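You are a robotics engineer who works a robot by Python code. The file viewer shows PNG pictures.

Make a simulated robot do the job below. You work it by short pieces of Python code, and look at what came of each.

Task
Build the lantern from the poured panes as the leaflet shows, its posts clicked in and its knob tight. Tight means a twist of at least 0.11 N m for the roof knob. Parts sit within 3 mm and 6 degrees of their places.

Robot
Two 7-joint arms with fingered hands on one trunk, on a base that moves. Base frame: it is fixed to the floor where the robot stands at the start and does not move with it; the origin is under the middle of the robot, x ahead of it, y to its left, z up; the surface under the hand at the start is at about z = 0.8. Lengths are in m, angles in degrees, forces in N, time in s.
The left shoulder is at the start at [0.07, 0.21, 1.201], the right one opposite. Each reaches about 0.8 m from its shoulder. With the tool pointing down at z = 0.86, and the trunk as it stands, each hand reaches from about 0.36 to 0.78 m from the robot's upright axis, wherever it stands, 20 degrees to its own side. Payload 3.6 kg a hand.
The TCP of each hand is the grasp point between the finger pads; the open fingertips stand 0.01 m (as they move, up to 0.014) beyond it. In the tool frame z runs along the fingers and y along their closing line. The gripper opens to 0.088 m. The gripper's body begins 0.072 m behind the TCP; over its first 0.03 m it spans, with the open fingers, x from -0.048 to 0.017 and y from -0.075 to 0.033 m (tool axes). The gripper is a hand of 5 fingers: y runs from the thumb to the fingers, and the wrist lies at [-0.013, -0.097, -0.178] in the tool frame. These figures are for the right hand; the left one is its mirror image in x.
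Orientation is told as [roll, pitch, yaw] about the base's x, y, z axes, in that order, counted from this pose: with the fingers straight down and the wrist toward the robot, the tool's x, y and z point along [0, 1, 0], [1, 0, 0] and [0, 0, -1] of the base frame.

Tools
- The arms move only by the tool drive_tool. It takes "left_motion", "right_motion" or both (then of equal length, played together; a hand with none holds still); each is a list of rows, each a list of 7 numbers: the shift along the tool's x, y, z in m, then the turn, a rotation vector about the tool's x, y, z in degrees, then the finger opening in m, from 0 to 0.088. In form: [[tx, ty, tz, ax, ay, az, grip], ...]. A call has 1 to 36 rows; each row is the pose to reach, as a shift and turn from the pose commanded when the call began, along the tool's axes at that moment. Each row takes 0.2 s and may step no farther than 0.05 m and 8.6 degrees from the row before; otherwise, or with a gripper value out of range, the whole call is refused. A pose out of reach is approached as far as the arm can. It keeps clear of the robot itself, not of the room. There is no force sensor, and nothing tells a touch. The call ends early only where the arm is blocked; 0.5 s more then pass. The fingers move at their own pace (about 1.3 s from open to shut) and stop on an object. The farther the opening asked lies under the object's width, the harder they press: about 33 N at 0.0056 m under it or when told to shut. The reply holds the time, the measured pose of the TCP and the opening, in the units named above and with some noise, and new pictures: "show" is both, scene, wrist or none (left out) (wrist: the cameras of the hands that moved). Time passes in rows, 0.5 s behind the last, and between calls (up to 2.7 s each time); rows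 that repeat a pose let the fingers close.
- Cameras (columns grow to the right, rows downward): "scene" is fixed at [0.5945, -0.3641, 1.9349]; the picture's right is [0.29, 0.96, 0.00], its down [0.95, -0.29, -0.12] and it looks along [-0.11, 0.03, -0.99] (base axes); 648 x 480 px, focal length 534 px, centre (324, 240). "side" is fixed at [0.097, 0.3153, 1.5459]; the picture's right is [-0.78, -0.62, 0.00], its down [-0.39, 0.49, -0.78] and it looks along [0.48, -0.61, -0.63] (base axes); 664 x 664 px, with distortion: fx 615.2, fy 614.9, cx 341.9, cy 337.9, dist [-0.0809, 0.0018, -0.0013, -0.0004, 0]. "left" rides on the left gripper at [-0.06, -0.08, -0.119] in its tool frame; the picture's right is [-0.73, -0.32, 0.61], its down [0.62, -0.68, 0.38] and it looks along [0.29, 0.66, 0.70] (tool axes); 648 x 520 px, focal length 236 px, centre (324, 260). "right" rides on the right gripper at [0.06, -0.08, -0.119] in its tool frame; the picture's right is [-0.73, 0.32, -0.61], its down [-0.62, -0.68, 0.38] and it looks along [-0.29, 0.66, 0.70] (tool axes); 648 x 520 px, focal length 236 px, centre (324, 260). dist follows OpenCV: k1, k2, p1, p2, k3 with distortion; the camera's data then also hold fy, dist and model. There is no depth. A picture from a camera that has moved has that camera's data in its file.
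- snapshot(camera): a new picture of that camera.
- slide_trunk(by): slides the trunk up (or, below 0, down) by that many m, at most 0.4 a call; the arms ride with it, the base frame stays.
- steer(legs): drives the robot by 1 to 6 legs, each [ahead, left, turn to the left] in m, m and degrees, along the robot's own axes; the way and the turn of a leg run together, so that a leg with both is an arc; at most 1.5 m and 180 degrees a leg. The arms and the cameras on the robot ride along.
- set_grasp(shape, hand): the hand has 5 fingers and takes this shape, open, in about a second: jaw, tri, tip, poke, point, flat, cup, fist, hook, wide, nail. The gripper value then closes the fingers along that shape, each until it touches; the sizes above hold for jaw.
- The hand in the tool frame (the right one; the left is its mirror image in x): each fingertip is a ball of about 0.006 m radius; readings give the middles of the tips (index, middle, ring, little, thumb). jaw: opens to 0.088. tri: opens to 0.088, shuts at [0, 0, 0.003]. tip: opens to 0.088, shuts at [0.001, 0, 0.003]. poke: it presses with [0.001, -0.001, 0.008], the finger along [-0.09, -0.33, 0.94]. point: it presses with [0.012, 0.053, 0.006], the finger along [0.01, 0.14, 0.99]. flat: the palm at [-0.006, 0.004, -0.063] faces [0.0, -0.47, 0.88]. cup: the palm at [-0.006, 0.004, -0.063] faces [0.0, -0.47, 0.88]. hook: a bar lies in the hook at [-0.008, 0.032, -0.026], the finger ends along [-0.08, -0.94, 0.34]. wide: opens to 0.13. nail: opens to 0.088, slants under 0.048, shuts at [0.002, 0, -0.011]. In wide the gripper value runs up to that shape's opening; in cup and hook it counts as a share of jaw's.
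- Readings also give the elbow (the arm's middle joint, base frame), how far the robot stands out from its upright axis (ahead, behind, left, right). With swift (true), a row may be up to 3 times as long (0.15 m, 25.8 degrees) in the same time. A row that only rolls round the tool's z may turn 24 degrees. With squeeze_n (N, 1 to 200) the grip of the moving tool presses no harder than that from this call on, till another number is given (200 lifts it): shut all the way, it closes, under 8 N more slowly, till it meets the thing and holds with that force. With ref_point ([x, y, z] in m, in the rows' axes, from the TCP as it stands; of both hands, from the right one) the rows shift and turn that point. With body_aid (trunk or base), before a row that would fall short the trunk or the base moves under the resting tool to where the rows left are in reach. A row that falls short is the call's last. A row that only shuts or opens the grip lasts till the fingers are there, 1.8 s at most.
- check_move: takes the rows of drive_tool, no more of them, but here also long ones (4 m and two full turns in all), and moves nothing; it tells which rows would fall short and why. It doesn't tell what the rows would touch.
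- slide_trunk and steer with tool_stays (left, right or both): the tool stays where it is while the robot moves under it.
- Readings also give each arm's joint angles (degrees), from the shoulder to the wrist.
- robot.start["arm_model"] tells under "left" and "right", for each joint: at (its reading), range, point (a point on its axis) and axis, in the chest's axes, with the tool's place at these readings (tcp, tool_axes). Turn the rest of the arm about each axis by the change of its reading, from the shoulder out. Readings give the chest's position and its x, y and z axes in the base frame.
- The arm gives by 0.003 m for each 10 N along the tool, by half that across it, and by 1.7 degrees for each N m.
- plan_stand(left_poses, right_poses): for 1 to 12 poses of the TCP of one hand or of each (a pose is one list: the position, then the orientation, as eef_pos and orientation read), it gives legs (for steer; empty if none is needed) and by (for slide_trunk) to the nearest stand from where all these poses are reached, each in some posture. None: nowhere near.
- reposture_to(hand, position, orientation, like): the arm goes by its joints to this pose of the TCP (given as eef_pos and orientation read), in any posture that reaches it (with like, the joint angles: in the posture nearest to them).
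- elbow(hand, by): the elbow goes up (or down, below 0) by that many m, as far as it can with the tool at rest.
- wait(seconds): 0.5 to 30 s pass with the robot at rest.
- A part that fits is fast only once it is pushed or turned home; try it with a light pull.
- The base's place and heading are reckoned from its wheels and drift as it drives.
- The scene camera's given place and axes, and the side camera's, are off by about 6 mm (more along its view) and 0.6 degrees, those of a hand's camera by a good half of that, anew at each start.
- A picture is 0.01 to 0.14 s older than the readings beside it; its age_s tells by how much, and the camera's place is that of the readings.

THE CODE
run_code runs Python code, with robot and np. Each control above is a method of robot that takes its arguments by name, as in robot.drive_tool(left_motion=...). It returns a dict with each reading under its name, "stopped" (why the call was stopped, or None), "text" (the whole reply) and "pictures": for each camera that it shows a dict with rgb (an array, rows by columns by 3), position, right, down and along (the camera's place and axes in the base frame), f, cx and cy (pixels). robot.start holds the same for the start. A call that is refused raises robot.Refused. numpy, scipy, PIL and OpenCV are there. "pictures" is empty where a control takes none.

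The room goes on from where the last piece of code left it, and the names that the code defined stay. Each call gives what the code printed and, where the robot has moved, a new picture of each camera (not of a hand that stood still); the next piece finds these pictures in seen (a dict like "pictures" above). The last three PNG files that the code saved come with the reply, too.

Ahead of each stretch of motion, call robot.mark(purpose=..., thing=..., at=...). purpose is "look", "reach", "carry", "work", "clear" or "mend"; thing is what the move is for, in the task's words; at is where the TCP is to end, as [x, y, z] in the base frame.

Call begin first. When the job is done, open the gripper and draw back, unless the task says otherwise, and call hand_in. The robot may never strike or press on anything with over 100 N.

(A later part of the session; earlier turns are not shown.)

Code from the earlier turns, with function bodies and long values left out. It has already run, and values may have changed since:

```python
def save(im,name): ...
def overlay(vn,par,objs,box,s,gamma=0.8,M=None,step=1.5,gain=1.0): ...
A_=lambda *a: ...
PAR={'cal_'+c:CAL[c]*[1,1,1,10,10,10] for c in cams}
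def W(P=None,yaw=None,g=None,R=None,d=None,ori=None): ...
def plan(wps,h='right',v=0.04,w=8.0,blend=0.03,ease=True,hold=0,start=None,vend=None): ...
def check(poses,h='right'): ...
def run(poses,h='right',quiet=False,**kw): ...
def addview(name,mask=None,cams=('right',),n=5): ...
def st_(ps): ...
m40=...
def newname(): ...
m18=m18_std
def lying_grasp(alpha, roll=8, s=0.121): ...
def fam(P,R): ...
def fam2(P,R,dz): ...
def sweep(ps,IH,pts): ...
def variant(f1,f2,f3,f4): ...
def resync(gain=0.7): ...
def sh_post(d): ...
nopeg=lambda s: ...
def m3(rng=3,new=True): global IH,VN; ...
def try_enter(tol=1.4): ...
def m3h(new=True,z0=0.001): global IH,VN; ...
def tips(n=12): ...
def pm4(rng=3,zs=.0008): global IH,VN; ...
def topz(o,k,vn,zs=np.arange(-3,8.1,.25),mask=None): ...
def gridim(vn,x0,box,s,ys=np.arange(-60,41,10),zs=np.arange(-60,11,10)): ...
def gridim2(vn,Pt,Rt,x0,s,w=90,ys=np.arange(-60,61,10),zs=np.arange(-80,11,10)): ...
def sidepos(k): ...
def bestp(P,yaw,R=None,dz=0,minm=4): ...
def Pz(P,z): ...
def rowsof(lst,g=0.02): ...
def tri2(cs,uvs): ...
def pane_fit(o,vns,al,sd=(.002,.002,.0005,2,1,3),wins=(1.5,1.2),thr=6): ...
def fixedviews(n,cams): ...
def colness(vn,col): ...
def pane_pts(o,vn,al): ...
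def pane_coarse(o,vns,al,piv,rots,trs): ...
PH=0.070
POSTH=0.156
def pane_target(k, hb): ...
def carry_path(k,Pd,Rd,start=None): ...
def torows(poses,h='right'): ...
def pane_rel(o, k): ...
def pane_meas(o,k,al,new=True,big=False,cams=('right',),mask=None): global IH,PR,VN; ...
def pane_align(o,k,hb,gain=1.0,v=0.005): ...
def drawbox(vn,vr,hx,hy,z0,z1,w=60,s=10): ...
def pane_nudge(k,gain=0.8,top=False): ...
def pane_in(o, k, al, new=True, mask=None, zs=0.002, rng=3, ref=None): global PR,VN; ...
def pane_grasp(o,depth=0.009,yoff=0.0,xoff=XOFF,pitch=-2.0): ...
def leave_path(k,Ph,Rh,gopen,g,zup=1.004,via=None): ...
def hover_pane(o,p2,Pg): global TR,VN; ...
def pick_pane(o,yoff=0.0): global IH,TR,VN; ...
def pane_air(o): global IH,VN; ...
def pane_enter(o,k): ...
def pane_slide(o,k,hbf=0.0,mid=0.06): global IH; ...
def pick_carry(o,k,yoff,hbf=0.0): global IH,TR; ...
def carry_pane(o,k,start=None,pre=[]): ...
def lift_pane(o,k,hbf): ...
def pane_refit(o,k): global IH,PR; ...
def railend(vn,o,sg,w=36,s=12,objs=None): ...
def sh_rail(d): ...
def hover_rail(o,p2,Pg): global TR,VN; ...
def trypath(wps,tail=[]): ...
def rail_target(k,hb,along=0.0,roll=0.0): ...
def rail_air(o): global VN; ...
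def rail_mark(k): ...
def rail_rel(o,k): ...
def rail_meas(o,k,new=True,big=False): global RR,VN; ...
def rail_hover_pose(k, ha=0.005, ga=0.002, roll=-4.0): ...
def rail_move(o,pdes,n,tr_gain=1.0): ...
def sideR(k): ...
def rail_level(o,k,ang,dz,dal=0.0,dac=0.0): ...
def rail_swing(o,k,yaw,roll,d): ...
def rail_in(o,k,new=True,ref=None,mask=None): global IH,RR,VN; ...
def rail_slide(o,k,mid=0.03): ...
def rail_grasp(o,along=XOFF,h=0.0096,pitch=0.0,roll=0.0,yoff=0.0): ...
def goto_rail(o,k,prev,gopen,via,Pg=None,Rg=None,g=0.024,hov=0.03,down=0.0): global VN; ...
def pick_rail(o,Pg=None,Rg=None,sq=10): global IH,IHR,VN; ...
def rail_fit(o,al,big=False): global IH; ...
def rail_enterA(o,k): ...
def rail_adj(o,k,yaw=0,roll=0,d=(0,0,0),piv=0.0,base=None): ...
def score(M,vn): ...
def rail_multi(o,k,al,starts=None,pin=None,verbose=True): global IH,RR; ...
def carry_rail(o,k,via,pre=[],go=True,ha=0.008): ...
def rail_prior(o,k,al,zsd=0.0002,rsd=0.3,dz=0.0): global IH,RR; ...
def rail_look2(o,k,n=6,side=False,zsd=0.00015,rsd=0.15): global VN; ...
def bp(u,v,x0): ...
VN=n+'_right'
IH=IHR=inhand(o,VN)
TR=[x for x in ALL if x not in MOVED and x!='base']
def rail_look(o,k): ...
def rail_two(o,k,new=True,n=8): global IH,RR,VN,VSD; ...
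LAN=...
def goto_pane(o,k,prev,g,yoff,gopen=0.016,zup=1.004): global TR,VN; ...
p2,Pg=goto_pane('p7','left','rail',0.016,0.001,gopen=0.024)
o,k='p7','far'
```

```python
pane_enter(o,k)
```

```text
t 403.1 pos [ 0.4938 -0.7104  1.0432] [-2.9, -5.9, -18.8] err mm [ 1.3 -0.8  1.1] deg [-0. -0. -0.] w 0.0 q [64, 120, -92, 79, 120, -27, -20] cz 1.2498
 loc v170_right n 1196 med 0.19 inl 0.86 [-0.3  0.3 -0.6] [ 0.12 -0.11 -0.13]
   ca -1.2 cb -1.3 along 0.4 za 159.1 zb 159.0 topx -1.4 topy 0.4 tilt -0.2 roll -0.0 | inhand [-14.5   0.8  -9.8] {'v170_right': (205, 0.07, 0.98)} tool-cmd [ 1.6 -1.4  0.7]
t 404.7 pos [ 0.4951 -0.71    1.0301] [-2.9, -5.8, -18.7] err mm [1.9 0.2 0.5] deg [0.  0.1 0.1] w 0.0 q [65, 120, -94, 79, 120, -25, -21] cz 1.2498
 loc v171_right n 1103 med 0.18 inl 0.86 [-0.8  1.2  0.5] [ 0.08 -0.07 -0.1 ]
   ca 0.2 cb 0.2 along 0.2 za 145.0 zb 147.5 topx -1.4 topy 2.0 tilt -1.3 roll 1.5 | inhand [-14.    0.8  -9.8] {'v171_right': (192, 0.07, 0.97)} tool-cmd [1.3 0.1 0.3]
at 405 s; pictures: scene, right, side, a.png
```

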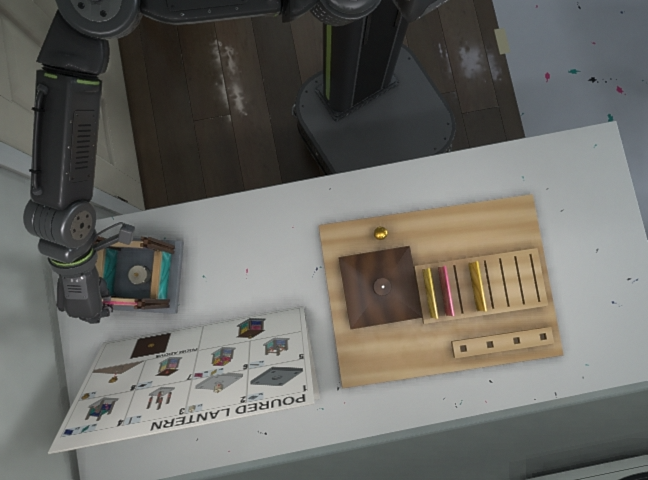

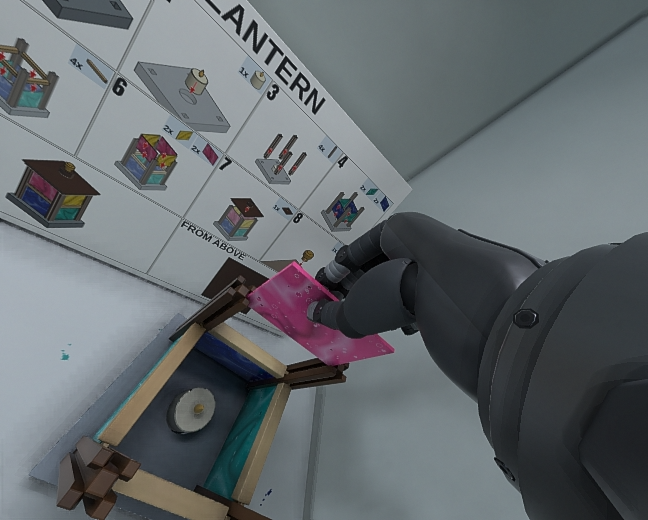

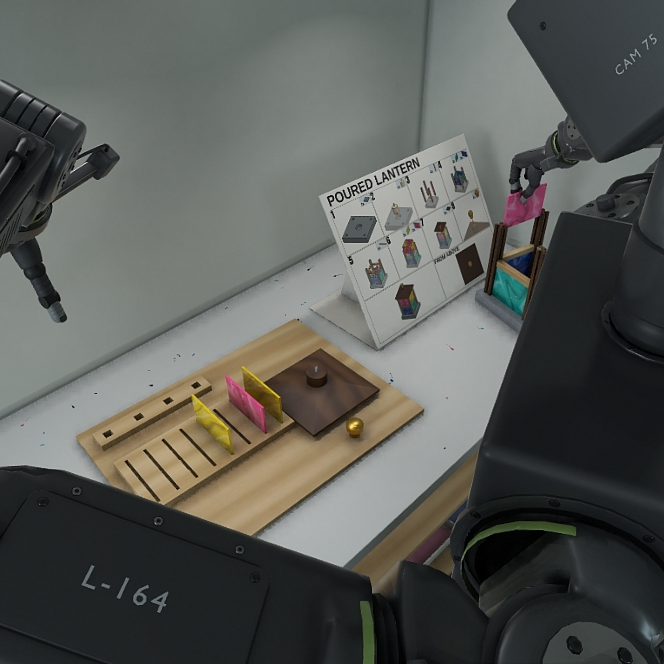

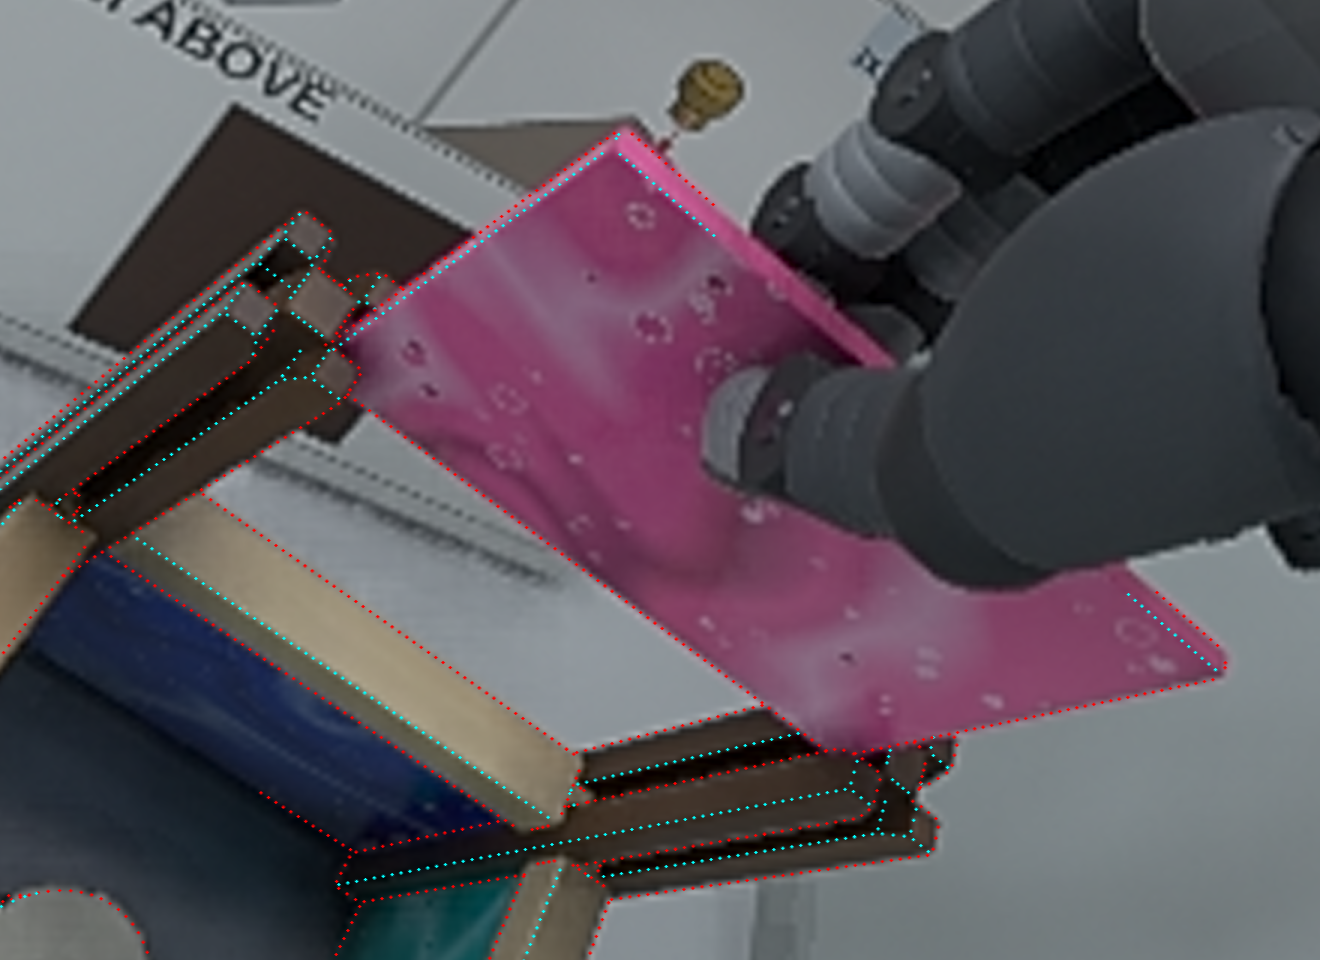

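```python
def pane_slide(o,k,hbf=0.082,mid=0.028,gain=0.7):
    global IH
    assert max(PR['za'],PR['zb'])<151 and max(abs(PR['ca']),abs(PR['cb']))<1.6
    hb=(PR['za']+PR['zb'])/2e3; d=pane_nudge(k,gain,top=True)
    if mid:
        run(plan([W(d=d+[0,0,-0.012]),W(d=[0,0,-(mid-0.012)])],v=0.010,blend=0)); pane_in(o,k,LAN)
        hb2=(PR['za']+PR['zb'])/2e3; assert abs(hb2-(hb-mid))<0.004,'stuck?'
        hb=hb2; d=np.zeros(3)
    ps=plan([W(d=d+[0,0,-0.012]),W(d=[0,0,-(hb-hbf-0.016)])],v=0.013,blend=0); ps+=plan([W(d=[0,0,-0.0048])],v=0.0025,ease=False,start=st_(ps))
    run(ps); pane_in(o,k,LAN)
    save(overlay(VN,PAR,LAN+[o],(170,200,440,440),5),'a.png')
pane_slide(o,k)
```

```text
t 406.1 pos [ 0.4943 -0.7127  1.0028] [-2.9, -5.8, -18.7] err mm [ 0.7 -0.9  1.2] deg [0.  0.1 0.1] w 0.0 q [69, 117, -100, 77, 122, -22, -24] cz 1.2498
 loc v172_right n 1250 med 0.20 inl 0.82 [-0.2  0.8 -0. ] [ 0.11 -0.01 -0.08]
  in ca 0.8 cb 0.6 along -1.1 za 118.4 zb 117.4 topx 0.1 topy -1.9 tilt -0.5 roll -0.6 | by hand 118.2 {'v172_right': (126, 0.15, 0.89)} tool-cmd [ 0.8 -0.8  0.3]
t 408.0 pos [ 0.4933 -0.7132  0.9668] [-2.9, -5.8, -18.7] err mm [-0.3 -1.4  1.9] deg [0.  0.1 0.1] w 0.0 q [75, 115, -108, 74, 124, -19, -28] cz 1.2498
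 loc v173_right n 1102 med 0.21 inl 0.84 [-0.9  0.4  0.9] [ 0.07 -0.03 -0.15]
  in ca 0.0 cb 0.0 along -2.1 za 81.5 zb 81.6 topx 0.0 topy -2.0 tilt 0.0 roll 0.1 | by hand 82.2 {'v173_right': (91, 0.09, 0.93)} tool-cmd [ 0.5 -0.9  1. ]
at 408 s; pictures: scene, right, side, a.png
```

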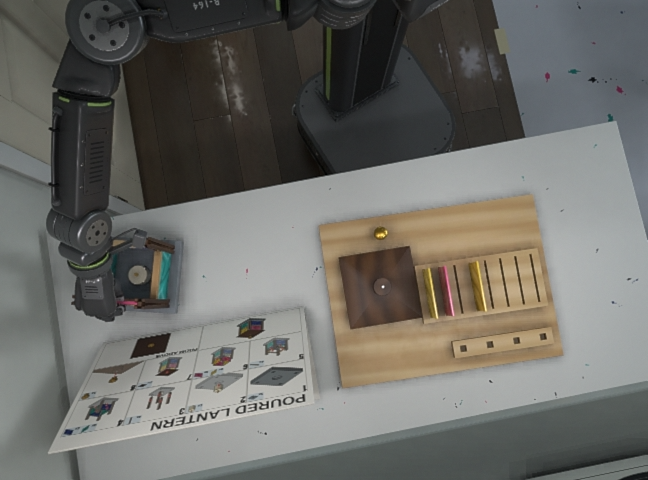

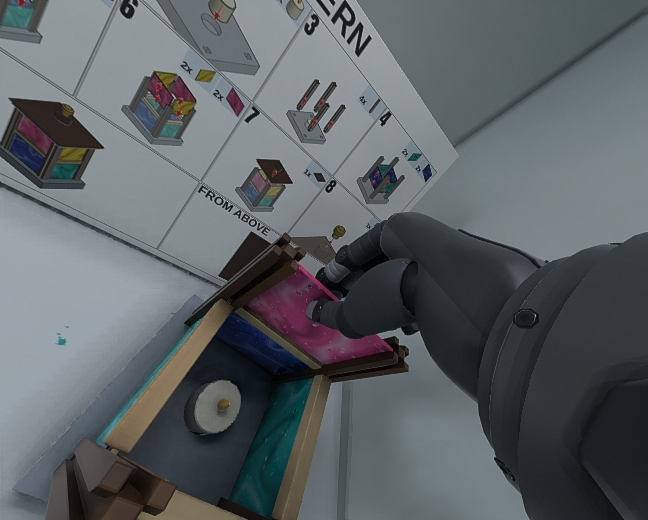

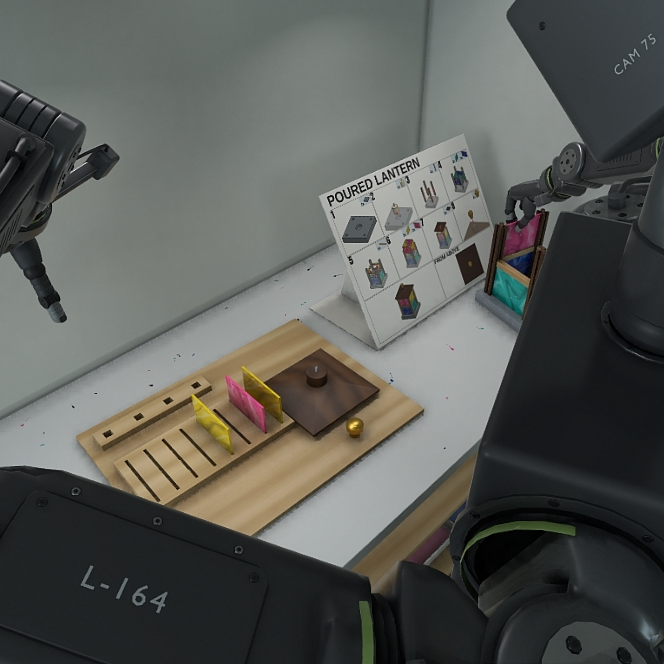

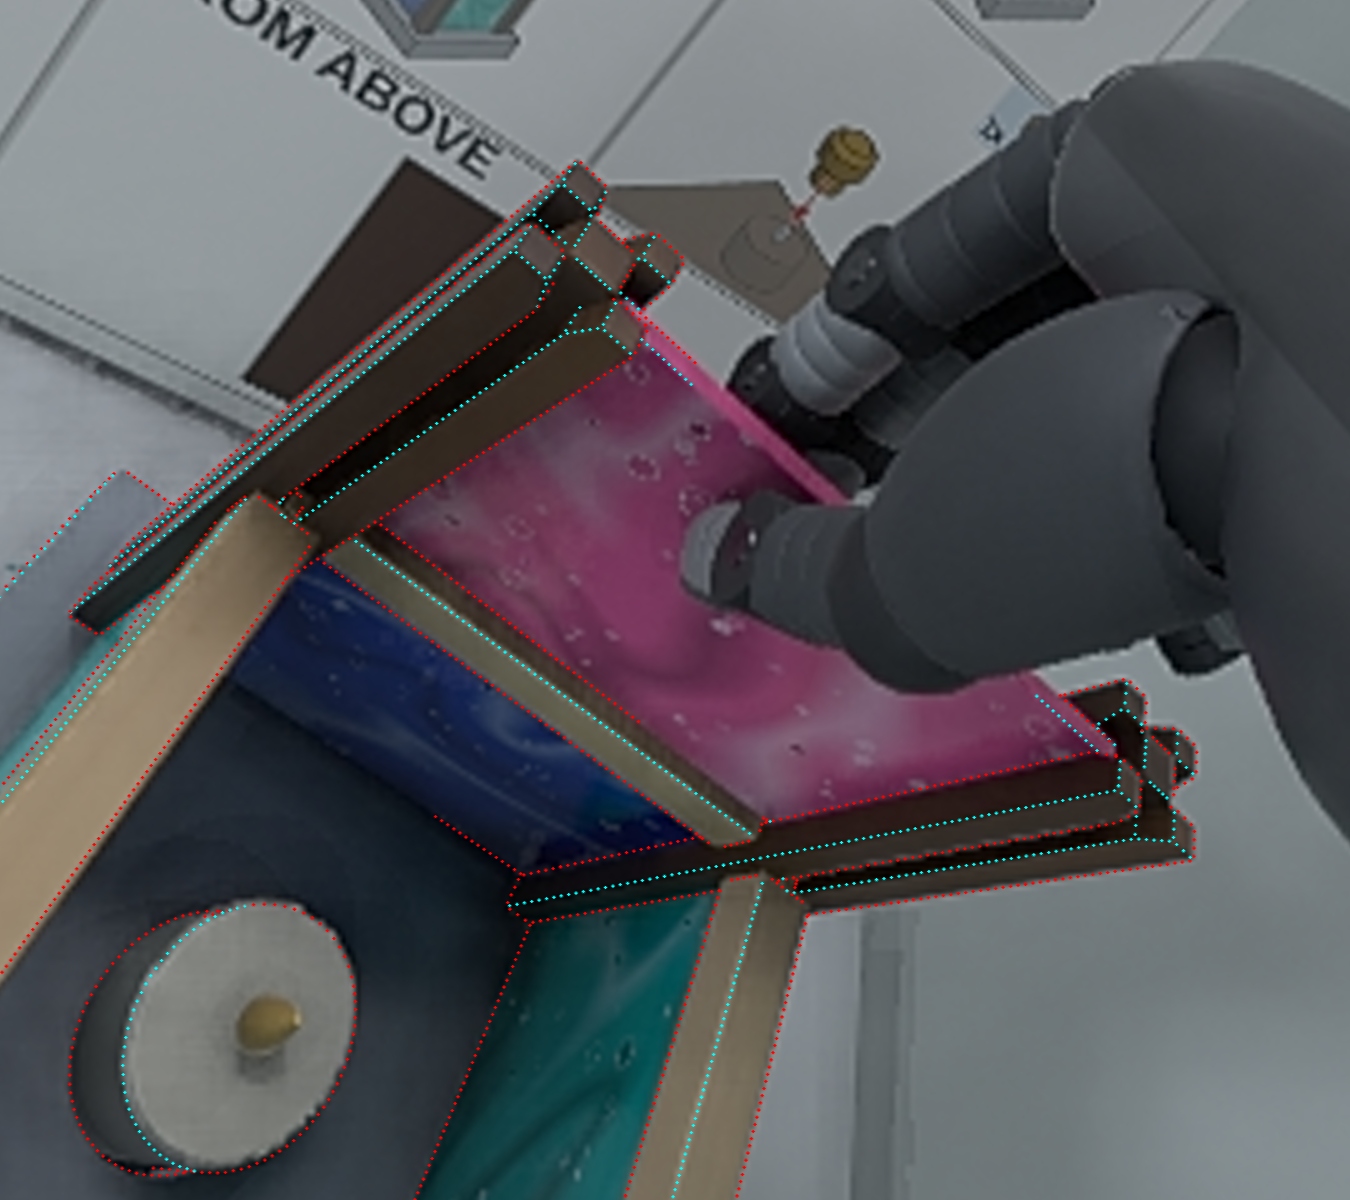

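```python
run(plan([W(d=sideR(k)@A_(0,0.0016,0))],v=0.002,ease=False))
HB2=0.0816
p2,Pg=goto_pane('p4','far','pink pane',0.016,0.001)
pane_in('p7','far',LAN,new=False,ref=HB2)
PAR['p7']=pane_target('far',HB2); LAN+=['p7']
save(overlay(VN,PAR,LAN,(130,200,440,480),4),'a.png')
```

```text
t 408.6 pos [ 0.4938 -0.7111  0.966 ] [-2.9, -5.8, -18.7] err mm [-0.4 -0.8  1.1] deg [0.  0.1 0.1] w 0.0 q [74, 115, -108, 75, 124, -19, -27] cz 1.2498
3 20 every row is in reach
t 410.7 pos [ 0.4954 -0.7117  1.0064] [-2.9, -5.9, -18.7] err mm [ 1.2 -1.4  2.4] deg [-0.  -0.   0.1] w 0.0159 q [66, 117, -98, 77, 124, -22, -24] cz 1.2501
 loc v174_right n 1041 med 0.21 inl 0.86 [0.8 1.3 0. ] [ 0.13 -0.14 -0.09]
  in ca 0.0 cb 0.1 along 0.5 za 81.1 zb 80.4 topx 0.0 topy -0.0 tilt -0.0 roll -0.4 | by hand 81.6 {'v174_right': (73, 0.08, 0.93)} tool-cmd [ 1.7 -1.2  2. ]
at 411 s; pictures: scene, right, side, a.png
```

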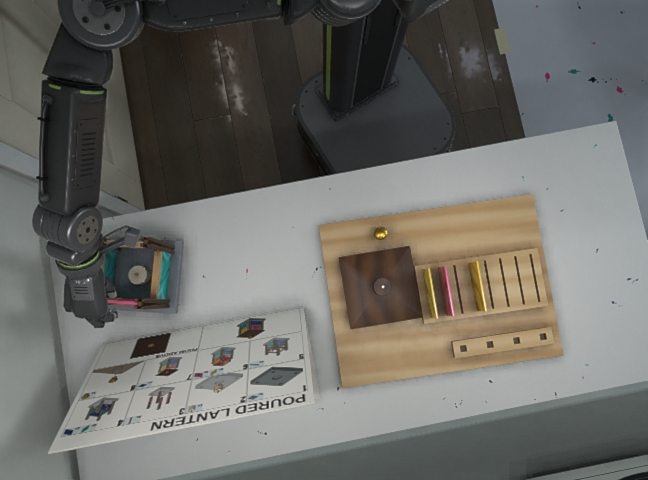

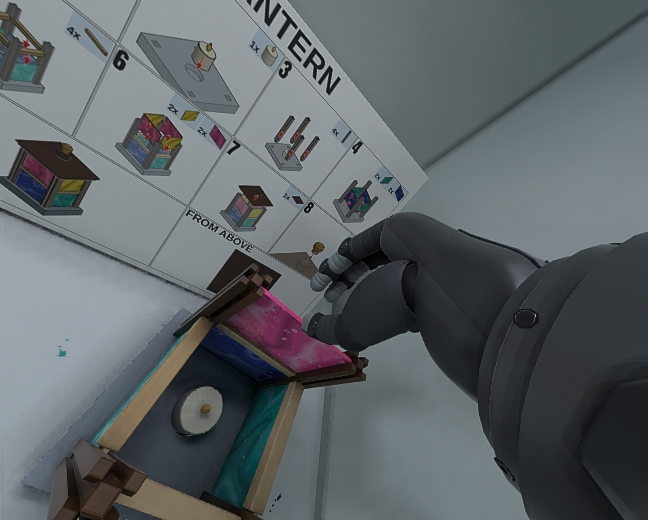

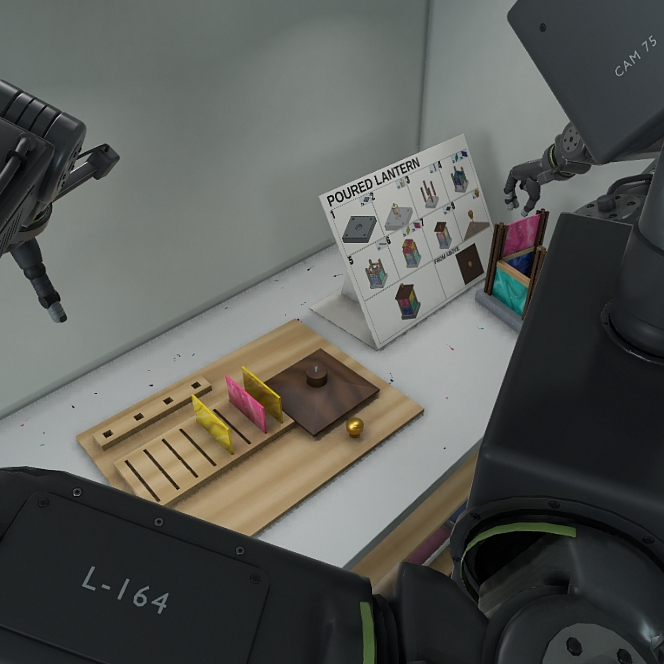

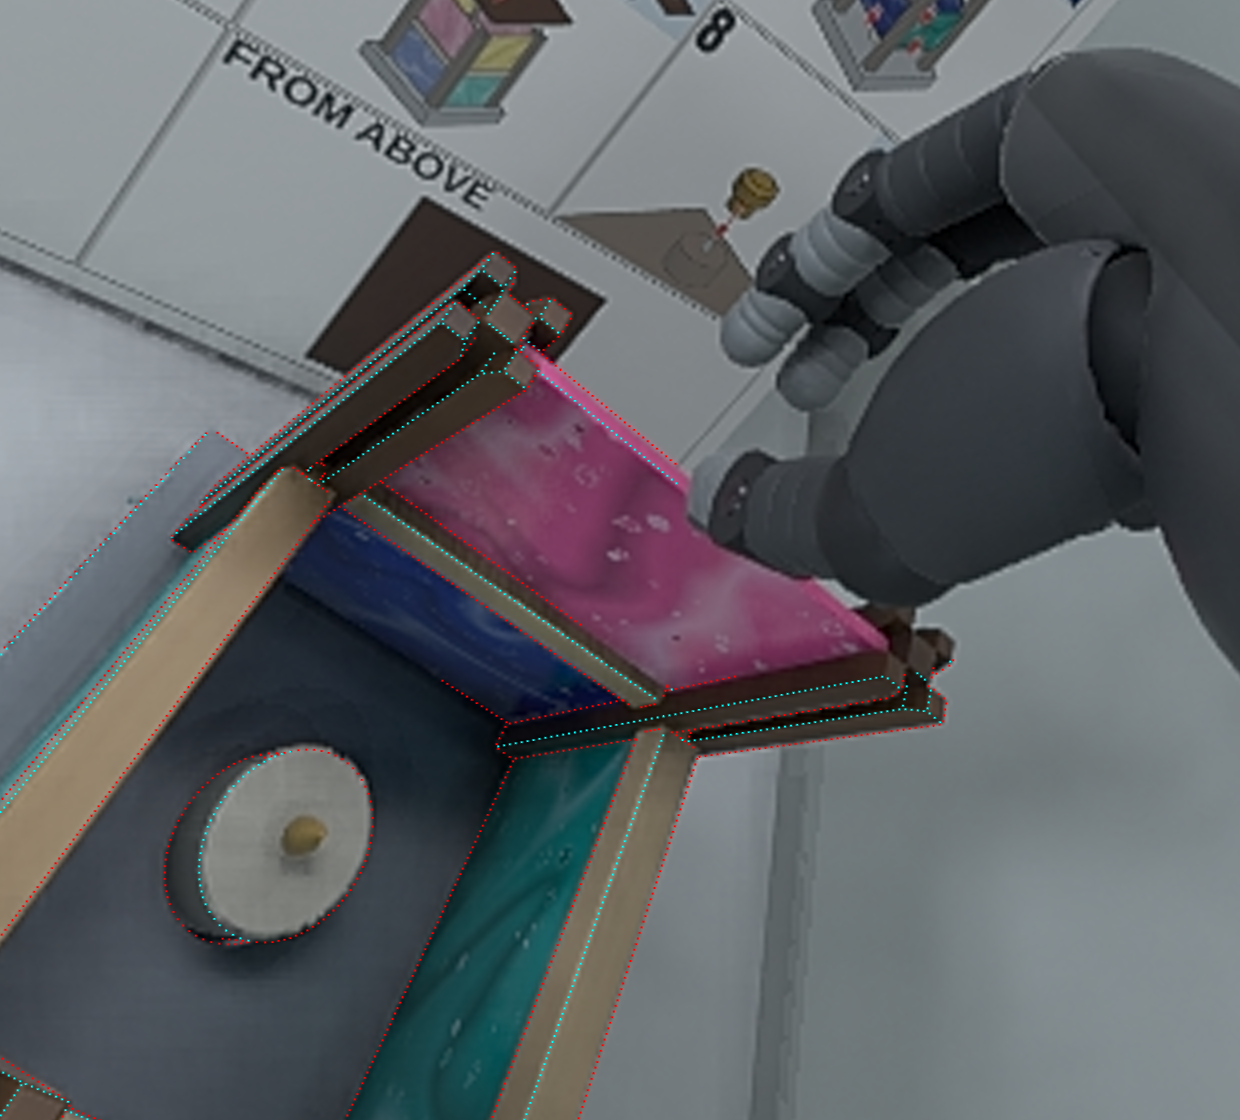

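```python
hover_pane('p4',p2,Pg)
```

```text
t 415.3 pos [ 0.6459 -0.0569  0.8901] [0.0, -1.8, 81.6] err mm [-0.   0.3 -2.6] deg [-0.2  0.   0.1] w 0.0159 q [52, 46, -67, 85, 91, -51, -43] cz 1.2507
 loc v175_right n 1044 med 0.15 inl 0.89 [ 0.1 -0.   1. ] [0.01 0.08 0.07]
  p4 [ 0.6604 -0.0602  0.8776 82.0006  0.016  -0.3133] shift [ 0.8  0.1 -0.1] {'v175_right': (105, 0.09, 0.89)} tool-cmd [-0.1 -0.1 -1.3]
at 415 s; pictures: scene, right, side, a.png
```

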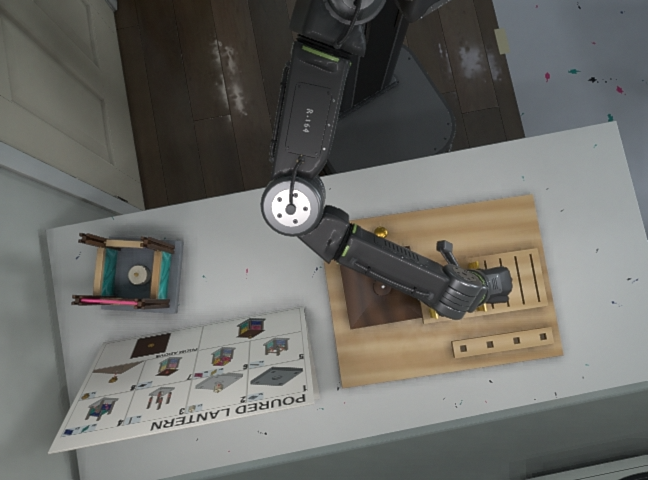

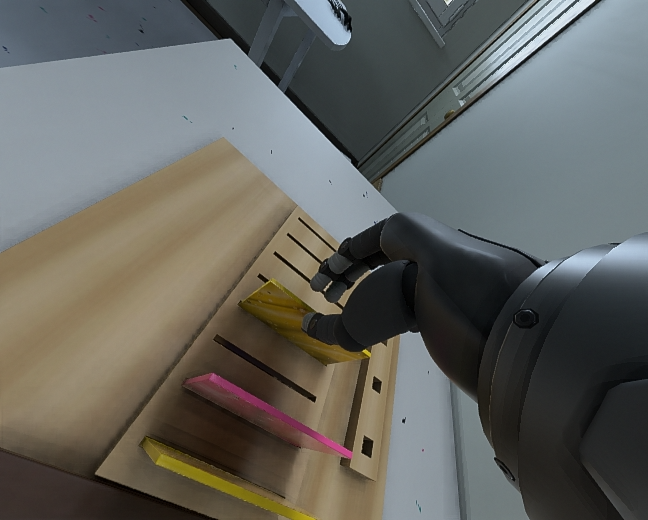

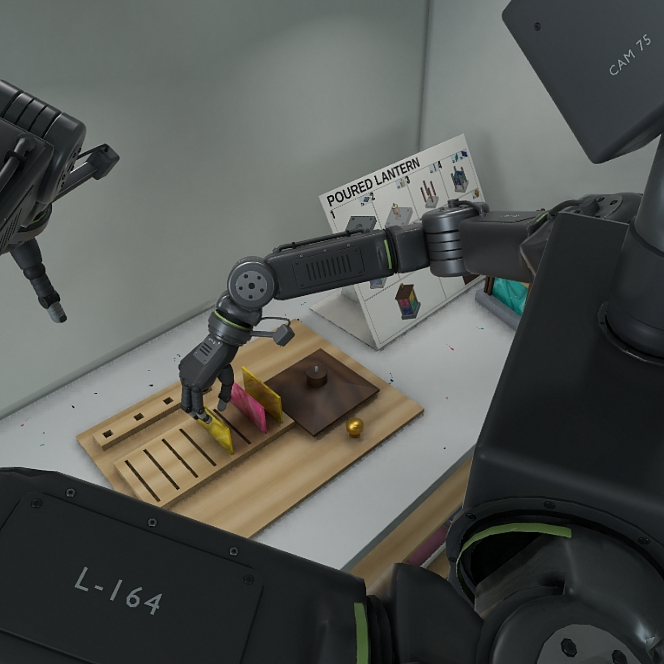

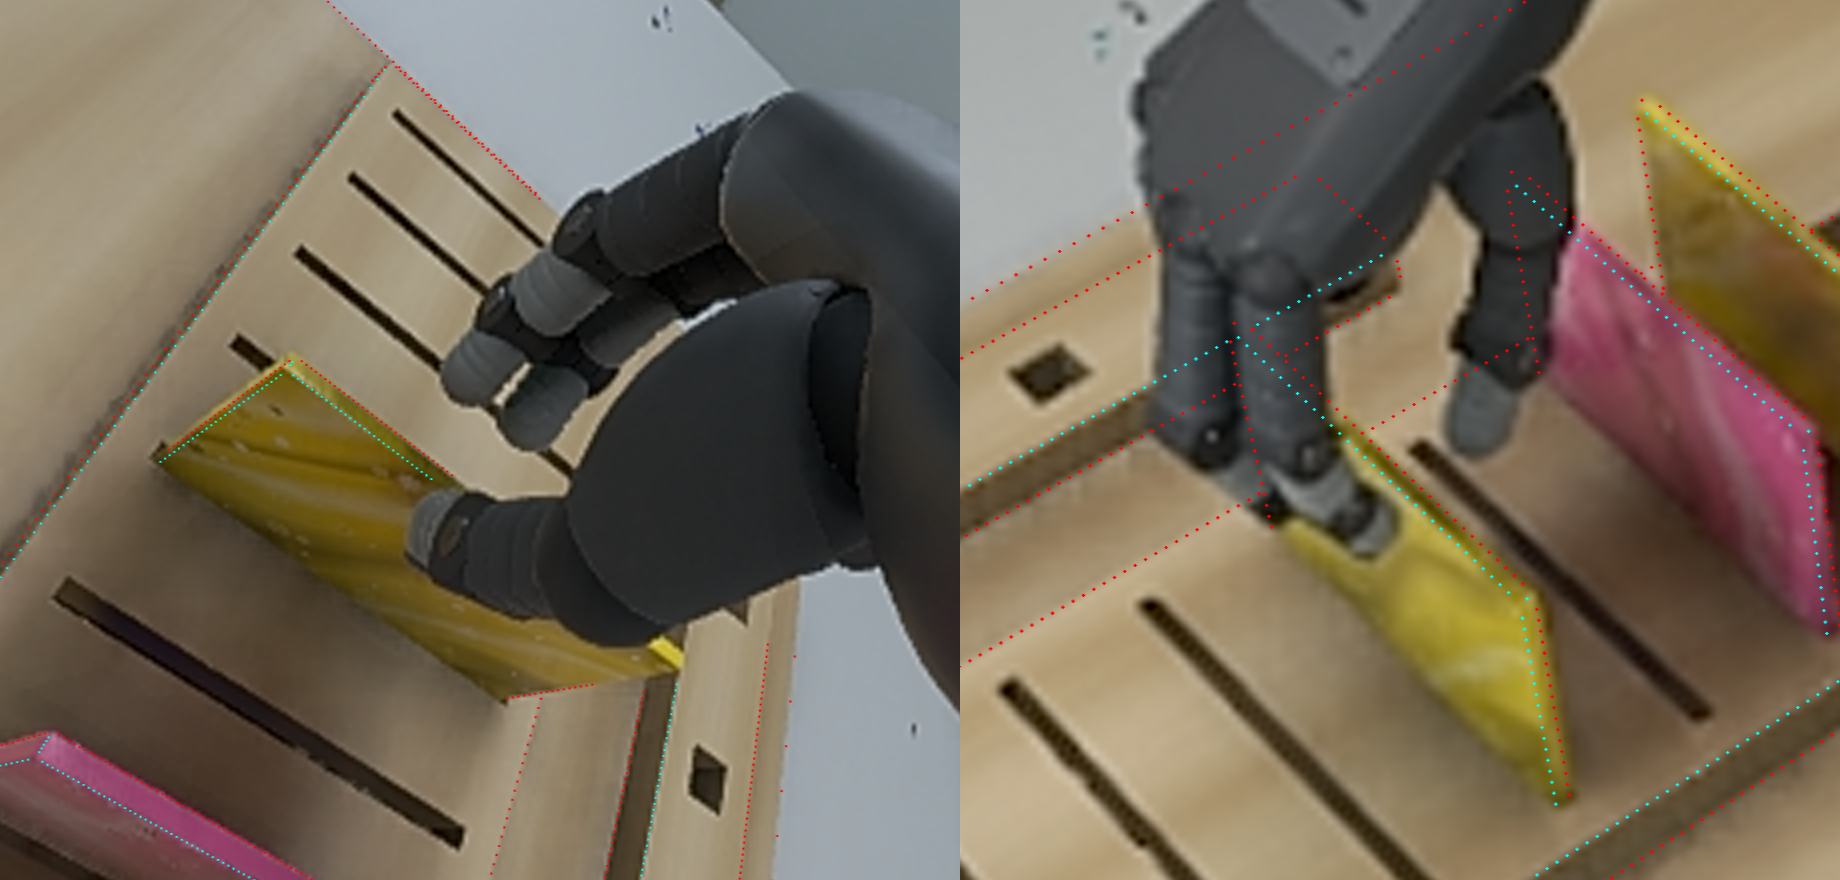

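```python
o,k='p4','right'; PAR[o][3]=81.6; PAR[o][0]=0.660
pick_carry(o,k,0.001,hbf=0.082)
```

```text
t 417.9 pos [ 0.6474 -0.0588  0.8675] [-0.1, -1.8, 81.6] err mm [ 1.1 -1.7 -1.1] deg [-0.2 -0.1 -0. ] w 0.0 q [50, 44, -67, 81, 91, -49, -46] cz 1.2507
 loc v176_right n 1108 med 0.17 inl 0.86 [ 0.1 -0.9  0.5] [ 0.05 -0.14 -0.  ]
  p4 [ 0.6599 -0.0612  0.8775 82.6102 -0.0925 -0.905 ] inhand [-12.8  -1.6  -9.8] {'v176_right': (130, 0.11, 0.95)} tool-cmd [ 1.1 -0.3 -0.9]
34 every row is in reach
t 425.3 pos [ 0.4313 -0.7618  1.0478] [-1.0, -6.0, -109.5] err mm [-0.6  0.5  1.1] deg [ 0.   0.1 -0. ] w 0.0 q [27, 114, -69, 76, 76, -64, 105] cz 1.2498
 loc v177_right n 1163 med 0.17 inl 0.87 [0.3 1.1 0. ] [ 0.07 -0.02 -0.23]
   ca -4.2 cb 5.8 along -1.4 za 161.5 zb 162.1 topx -0.8 topy -1.2 tilt -1.3 roll 0.2 | inhand [-13.5   0.8  -9. ] {'v177_right': (193, 0.14, 0.87)} tool-cmd [-0.2  1.   0.1]
elbow [0.2337, -0.5053, 1.3454]
at 425 s; pictures: scene, right, side, a.png, b.png
```

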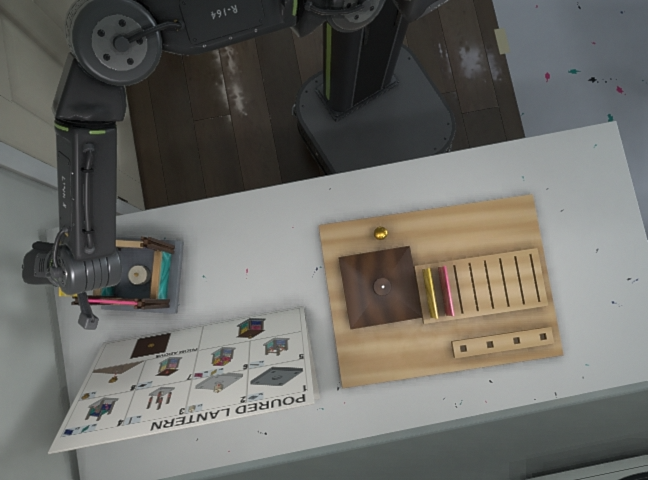

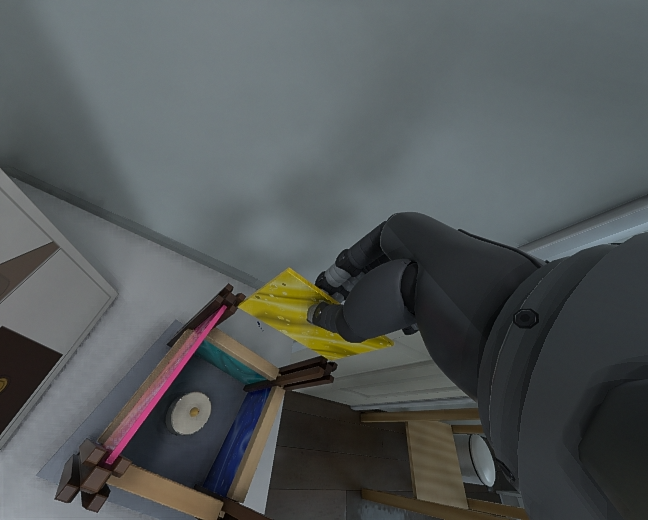

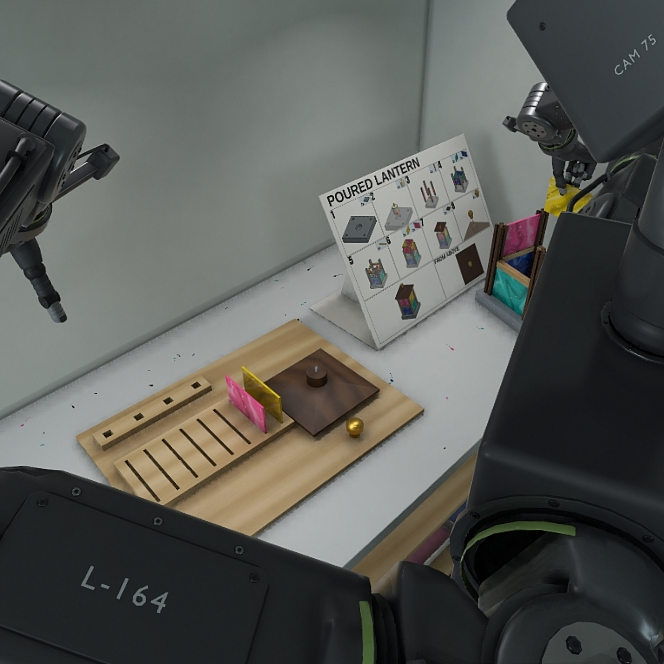

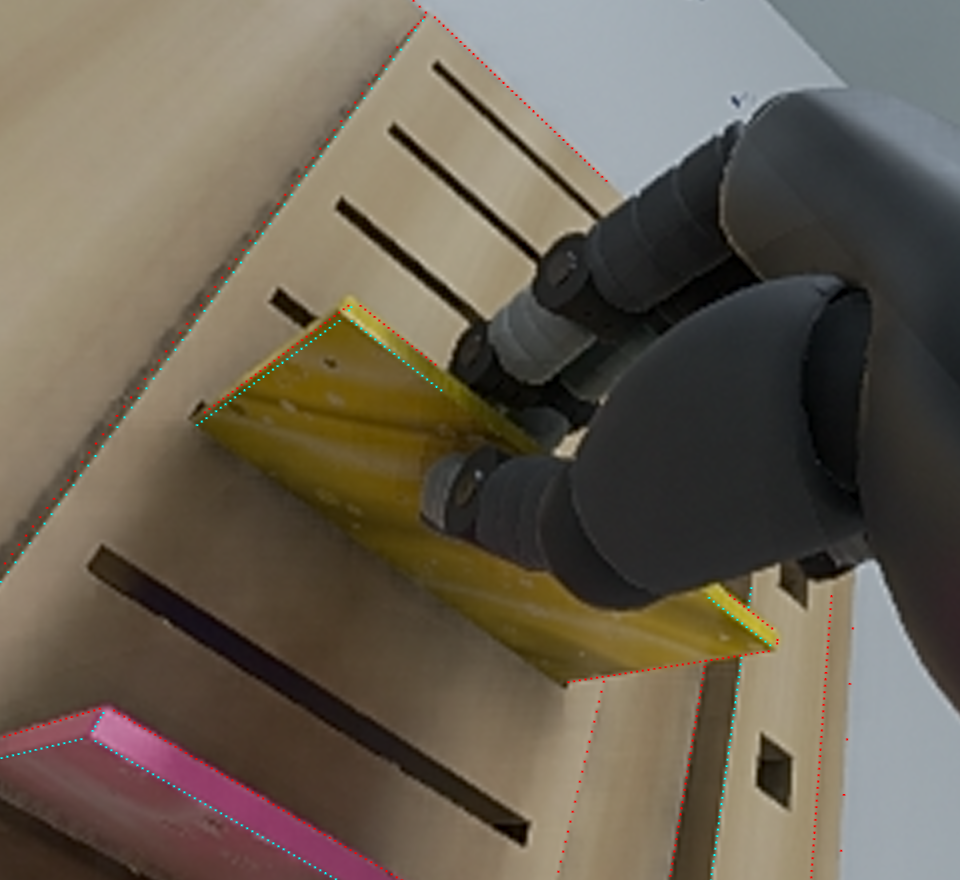

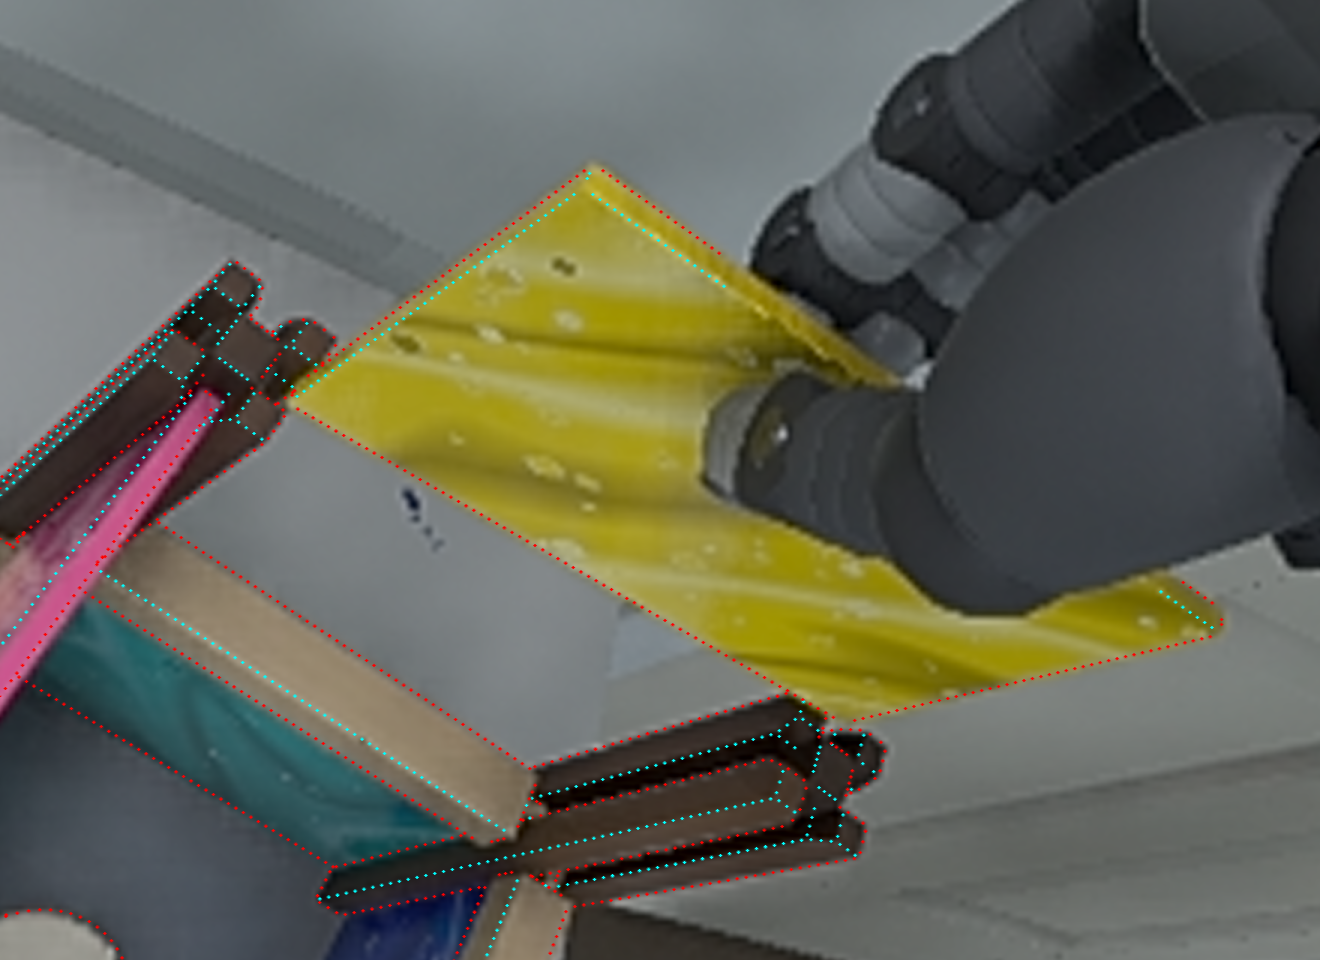

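```python
run(pane_align(o,k,POSTH+0.0035)); pane_meas(o,k,LAN,big=True)
save(overlay(VN,PAR,LAN+[o],(190,240,410,400),6),'a.png')
```

```text
t 426.3 pos [ 0.4303 -0.7654  1.0455] [-0.8, -5.0, -115.3] err mm [-1.9 -0.9  1.1] deg [-0.3  0.2 -0. ] w 0.0 q [27, 112, -67, 71, 78, -68, 106] cz 1.2498
 loc v178_right n 903 med 0.17 inl 0.86 [ 0.2  0.8 -0. ] [ 0.11 -0.08 -0.04]
   ca 1.5 cb 1.1 along -0.6 za 159.0 zb 159.2 topx 0.8 topy -0.5 tilt -0.3 roll 0.1 | inhand [-13.5   0.8  -8.8] {'v178_right': (196, 0.12, 0.86)} tool-cmd [-0.9  0.3 -0.1]
at 426 s; pictures: scene, right, side, a.png
```

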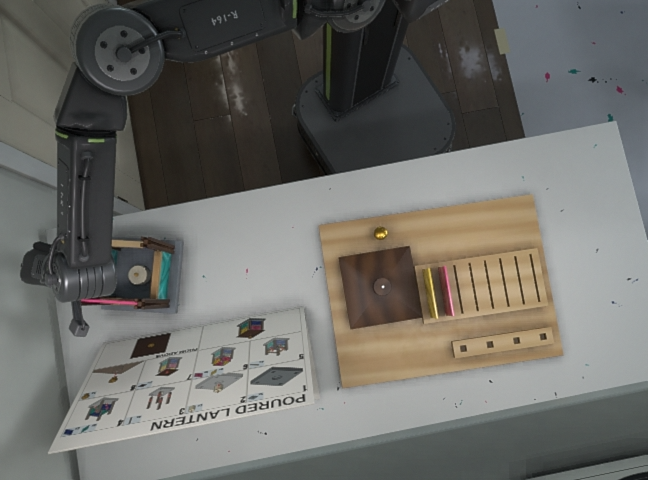

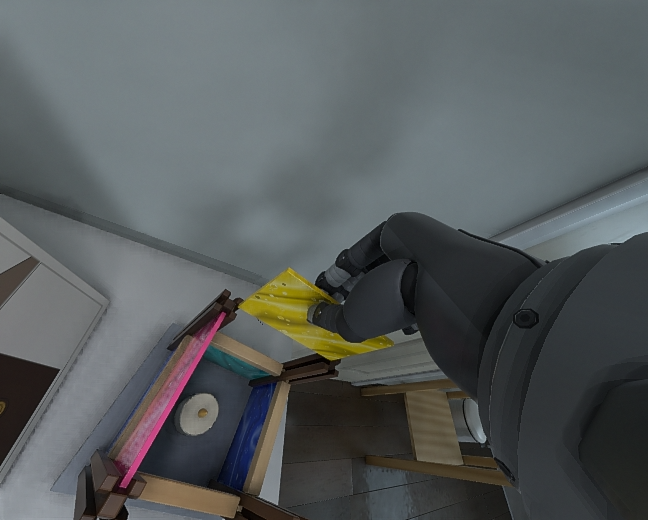

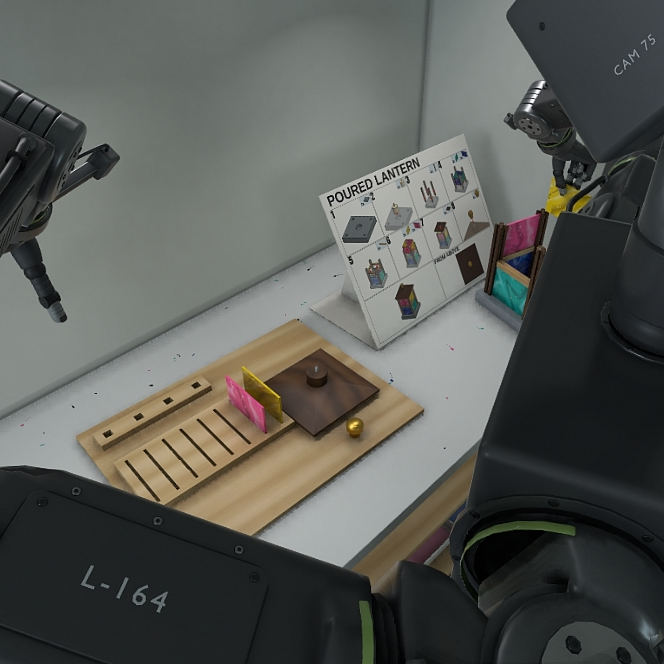

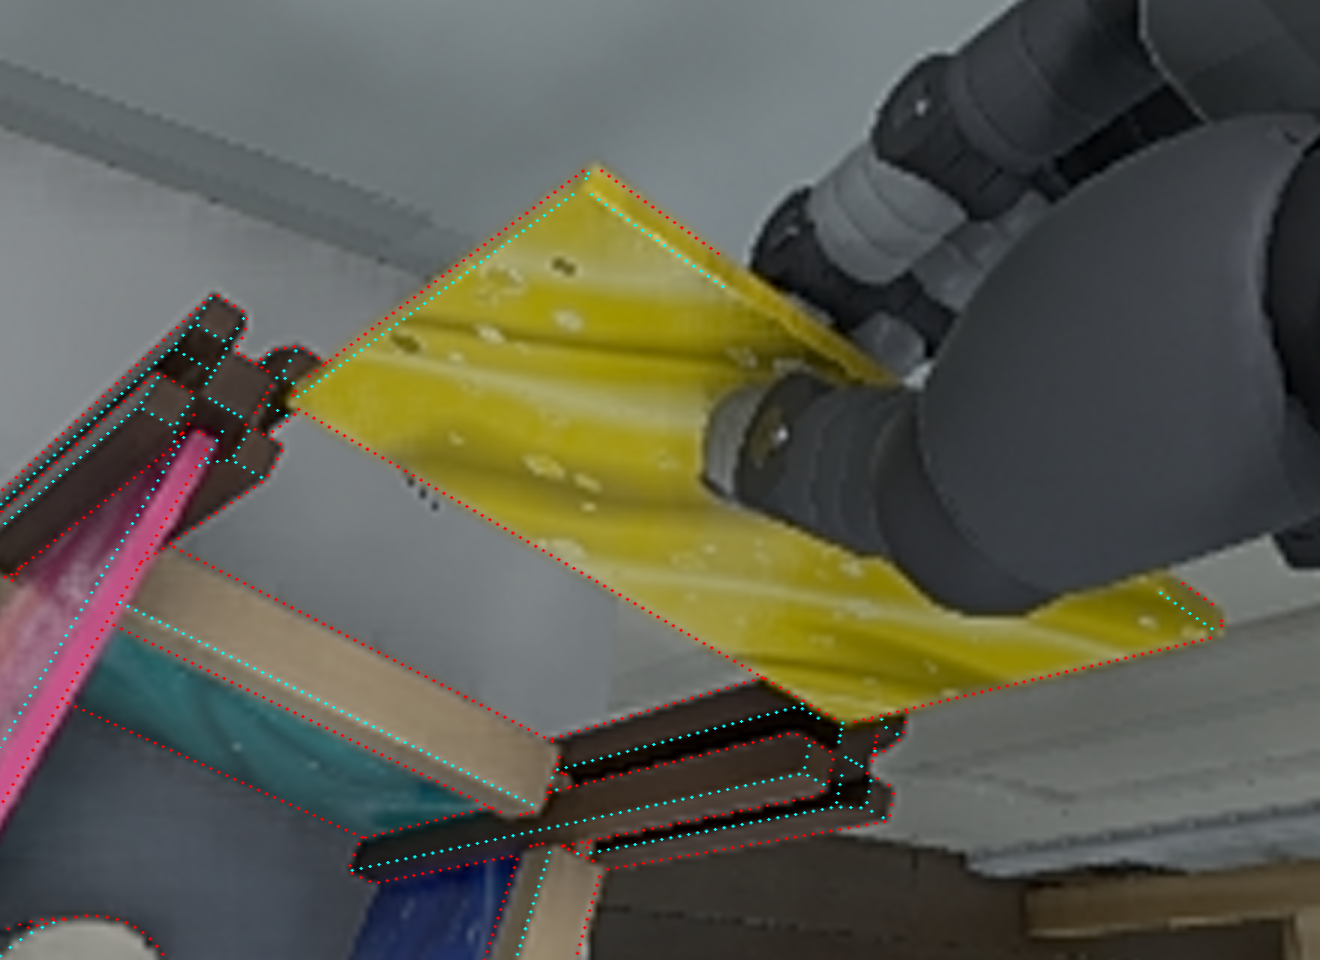

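```python
pane_enter(o,k)
```

```text
t 427.7 pos [ 0.432  -0.7639  1.0333] [-0.8, -5.1, -115.3] err mm [-0.9 -0.   1.4] deg [-0.3  0.3 -0. ] w 0.0 q [26, 110, -68, 71, 78, -68, 107] cz 1.2498
 loc v179_right n 906 med 0.17 inl 0.87 [-0.1  1.7 -0.5] [ 0.08 -0.05  0.04]
   ca 0.7 cb 1.3 along -0.8 za 145.9 zb 147.6 topx 0.2 topy 0.4 tilt -0.6 roll 1.0 | inhand [-13.3   1.1  -8.4] {'v179_right': (191, 0.15, 0.78)} tool-cmd [-0.6  0.4  0.5]
at 428 s; pictures: scene, right, side, a.png
```

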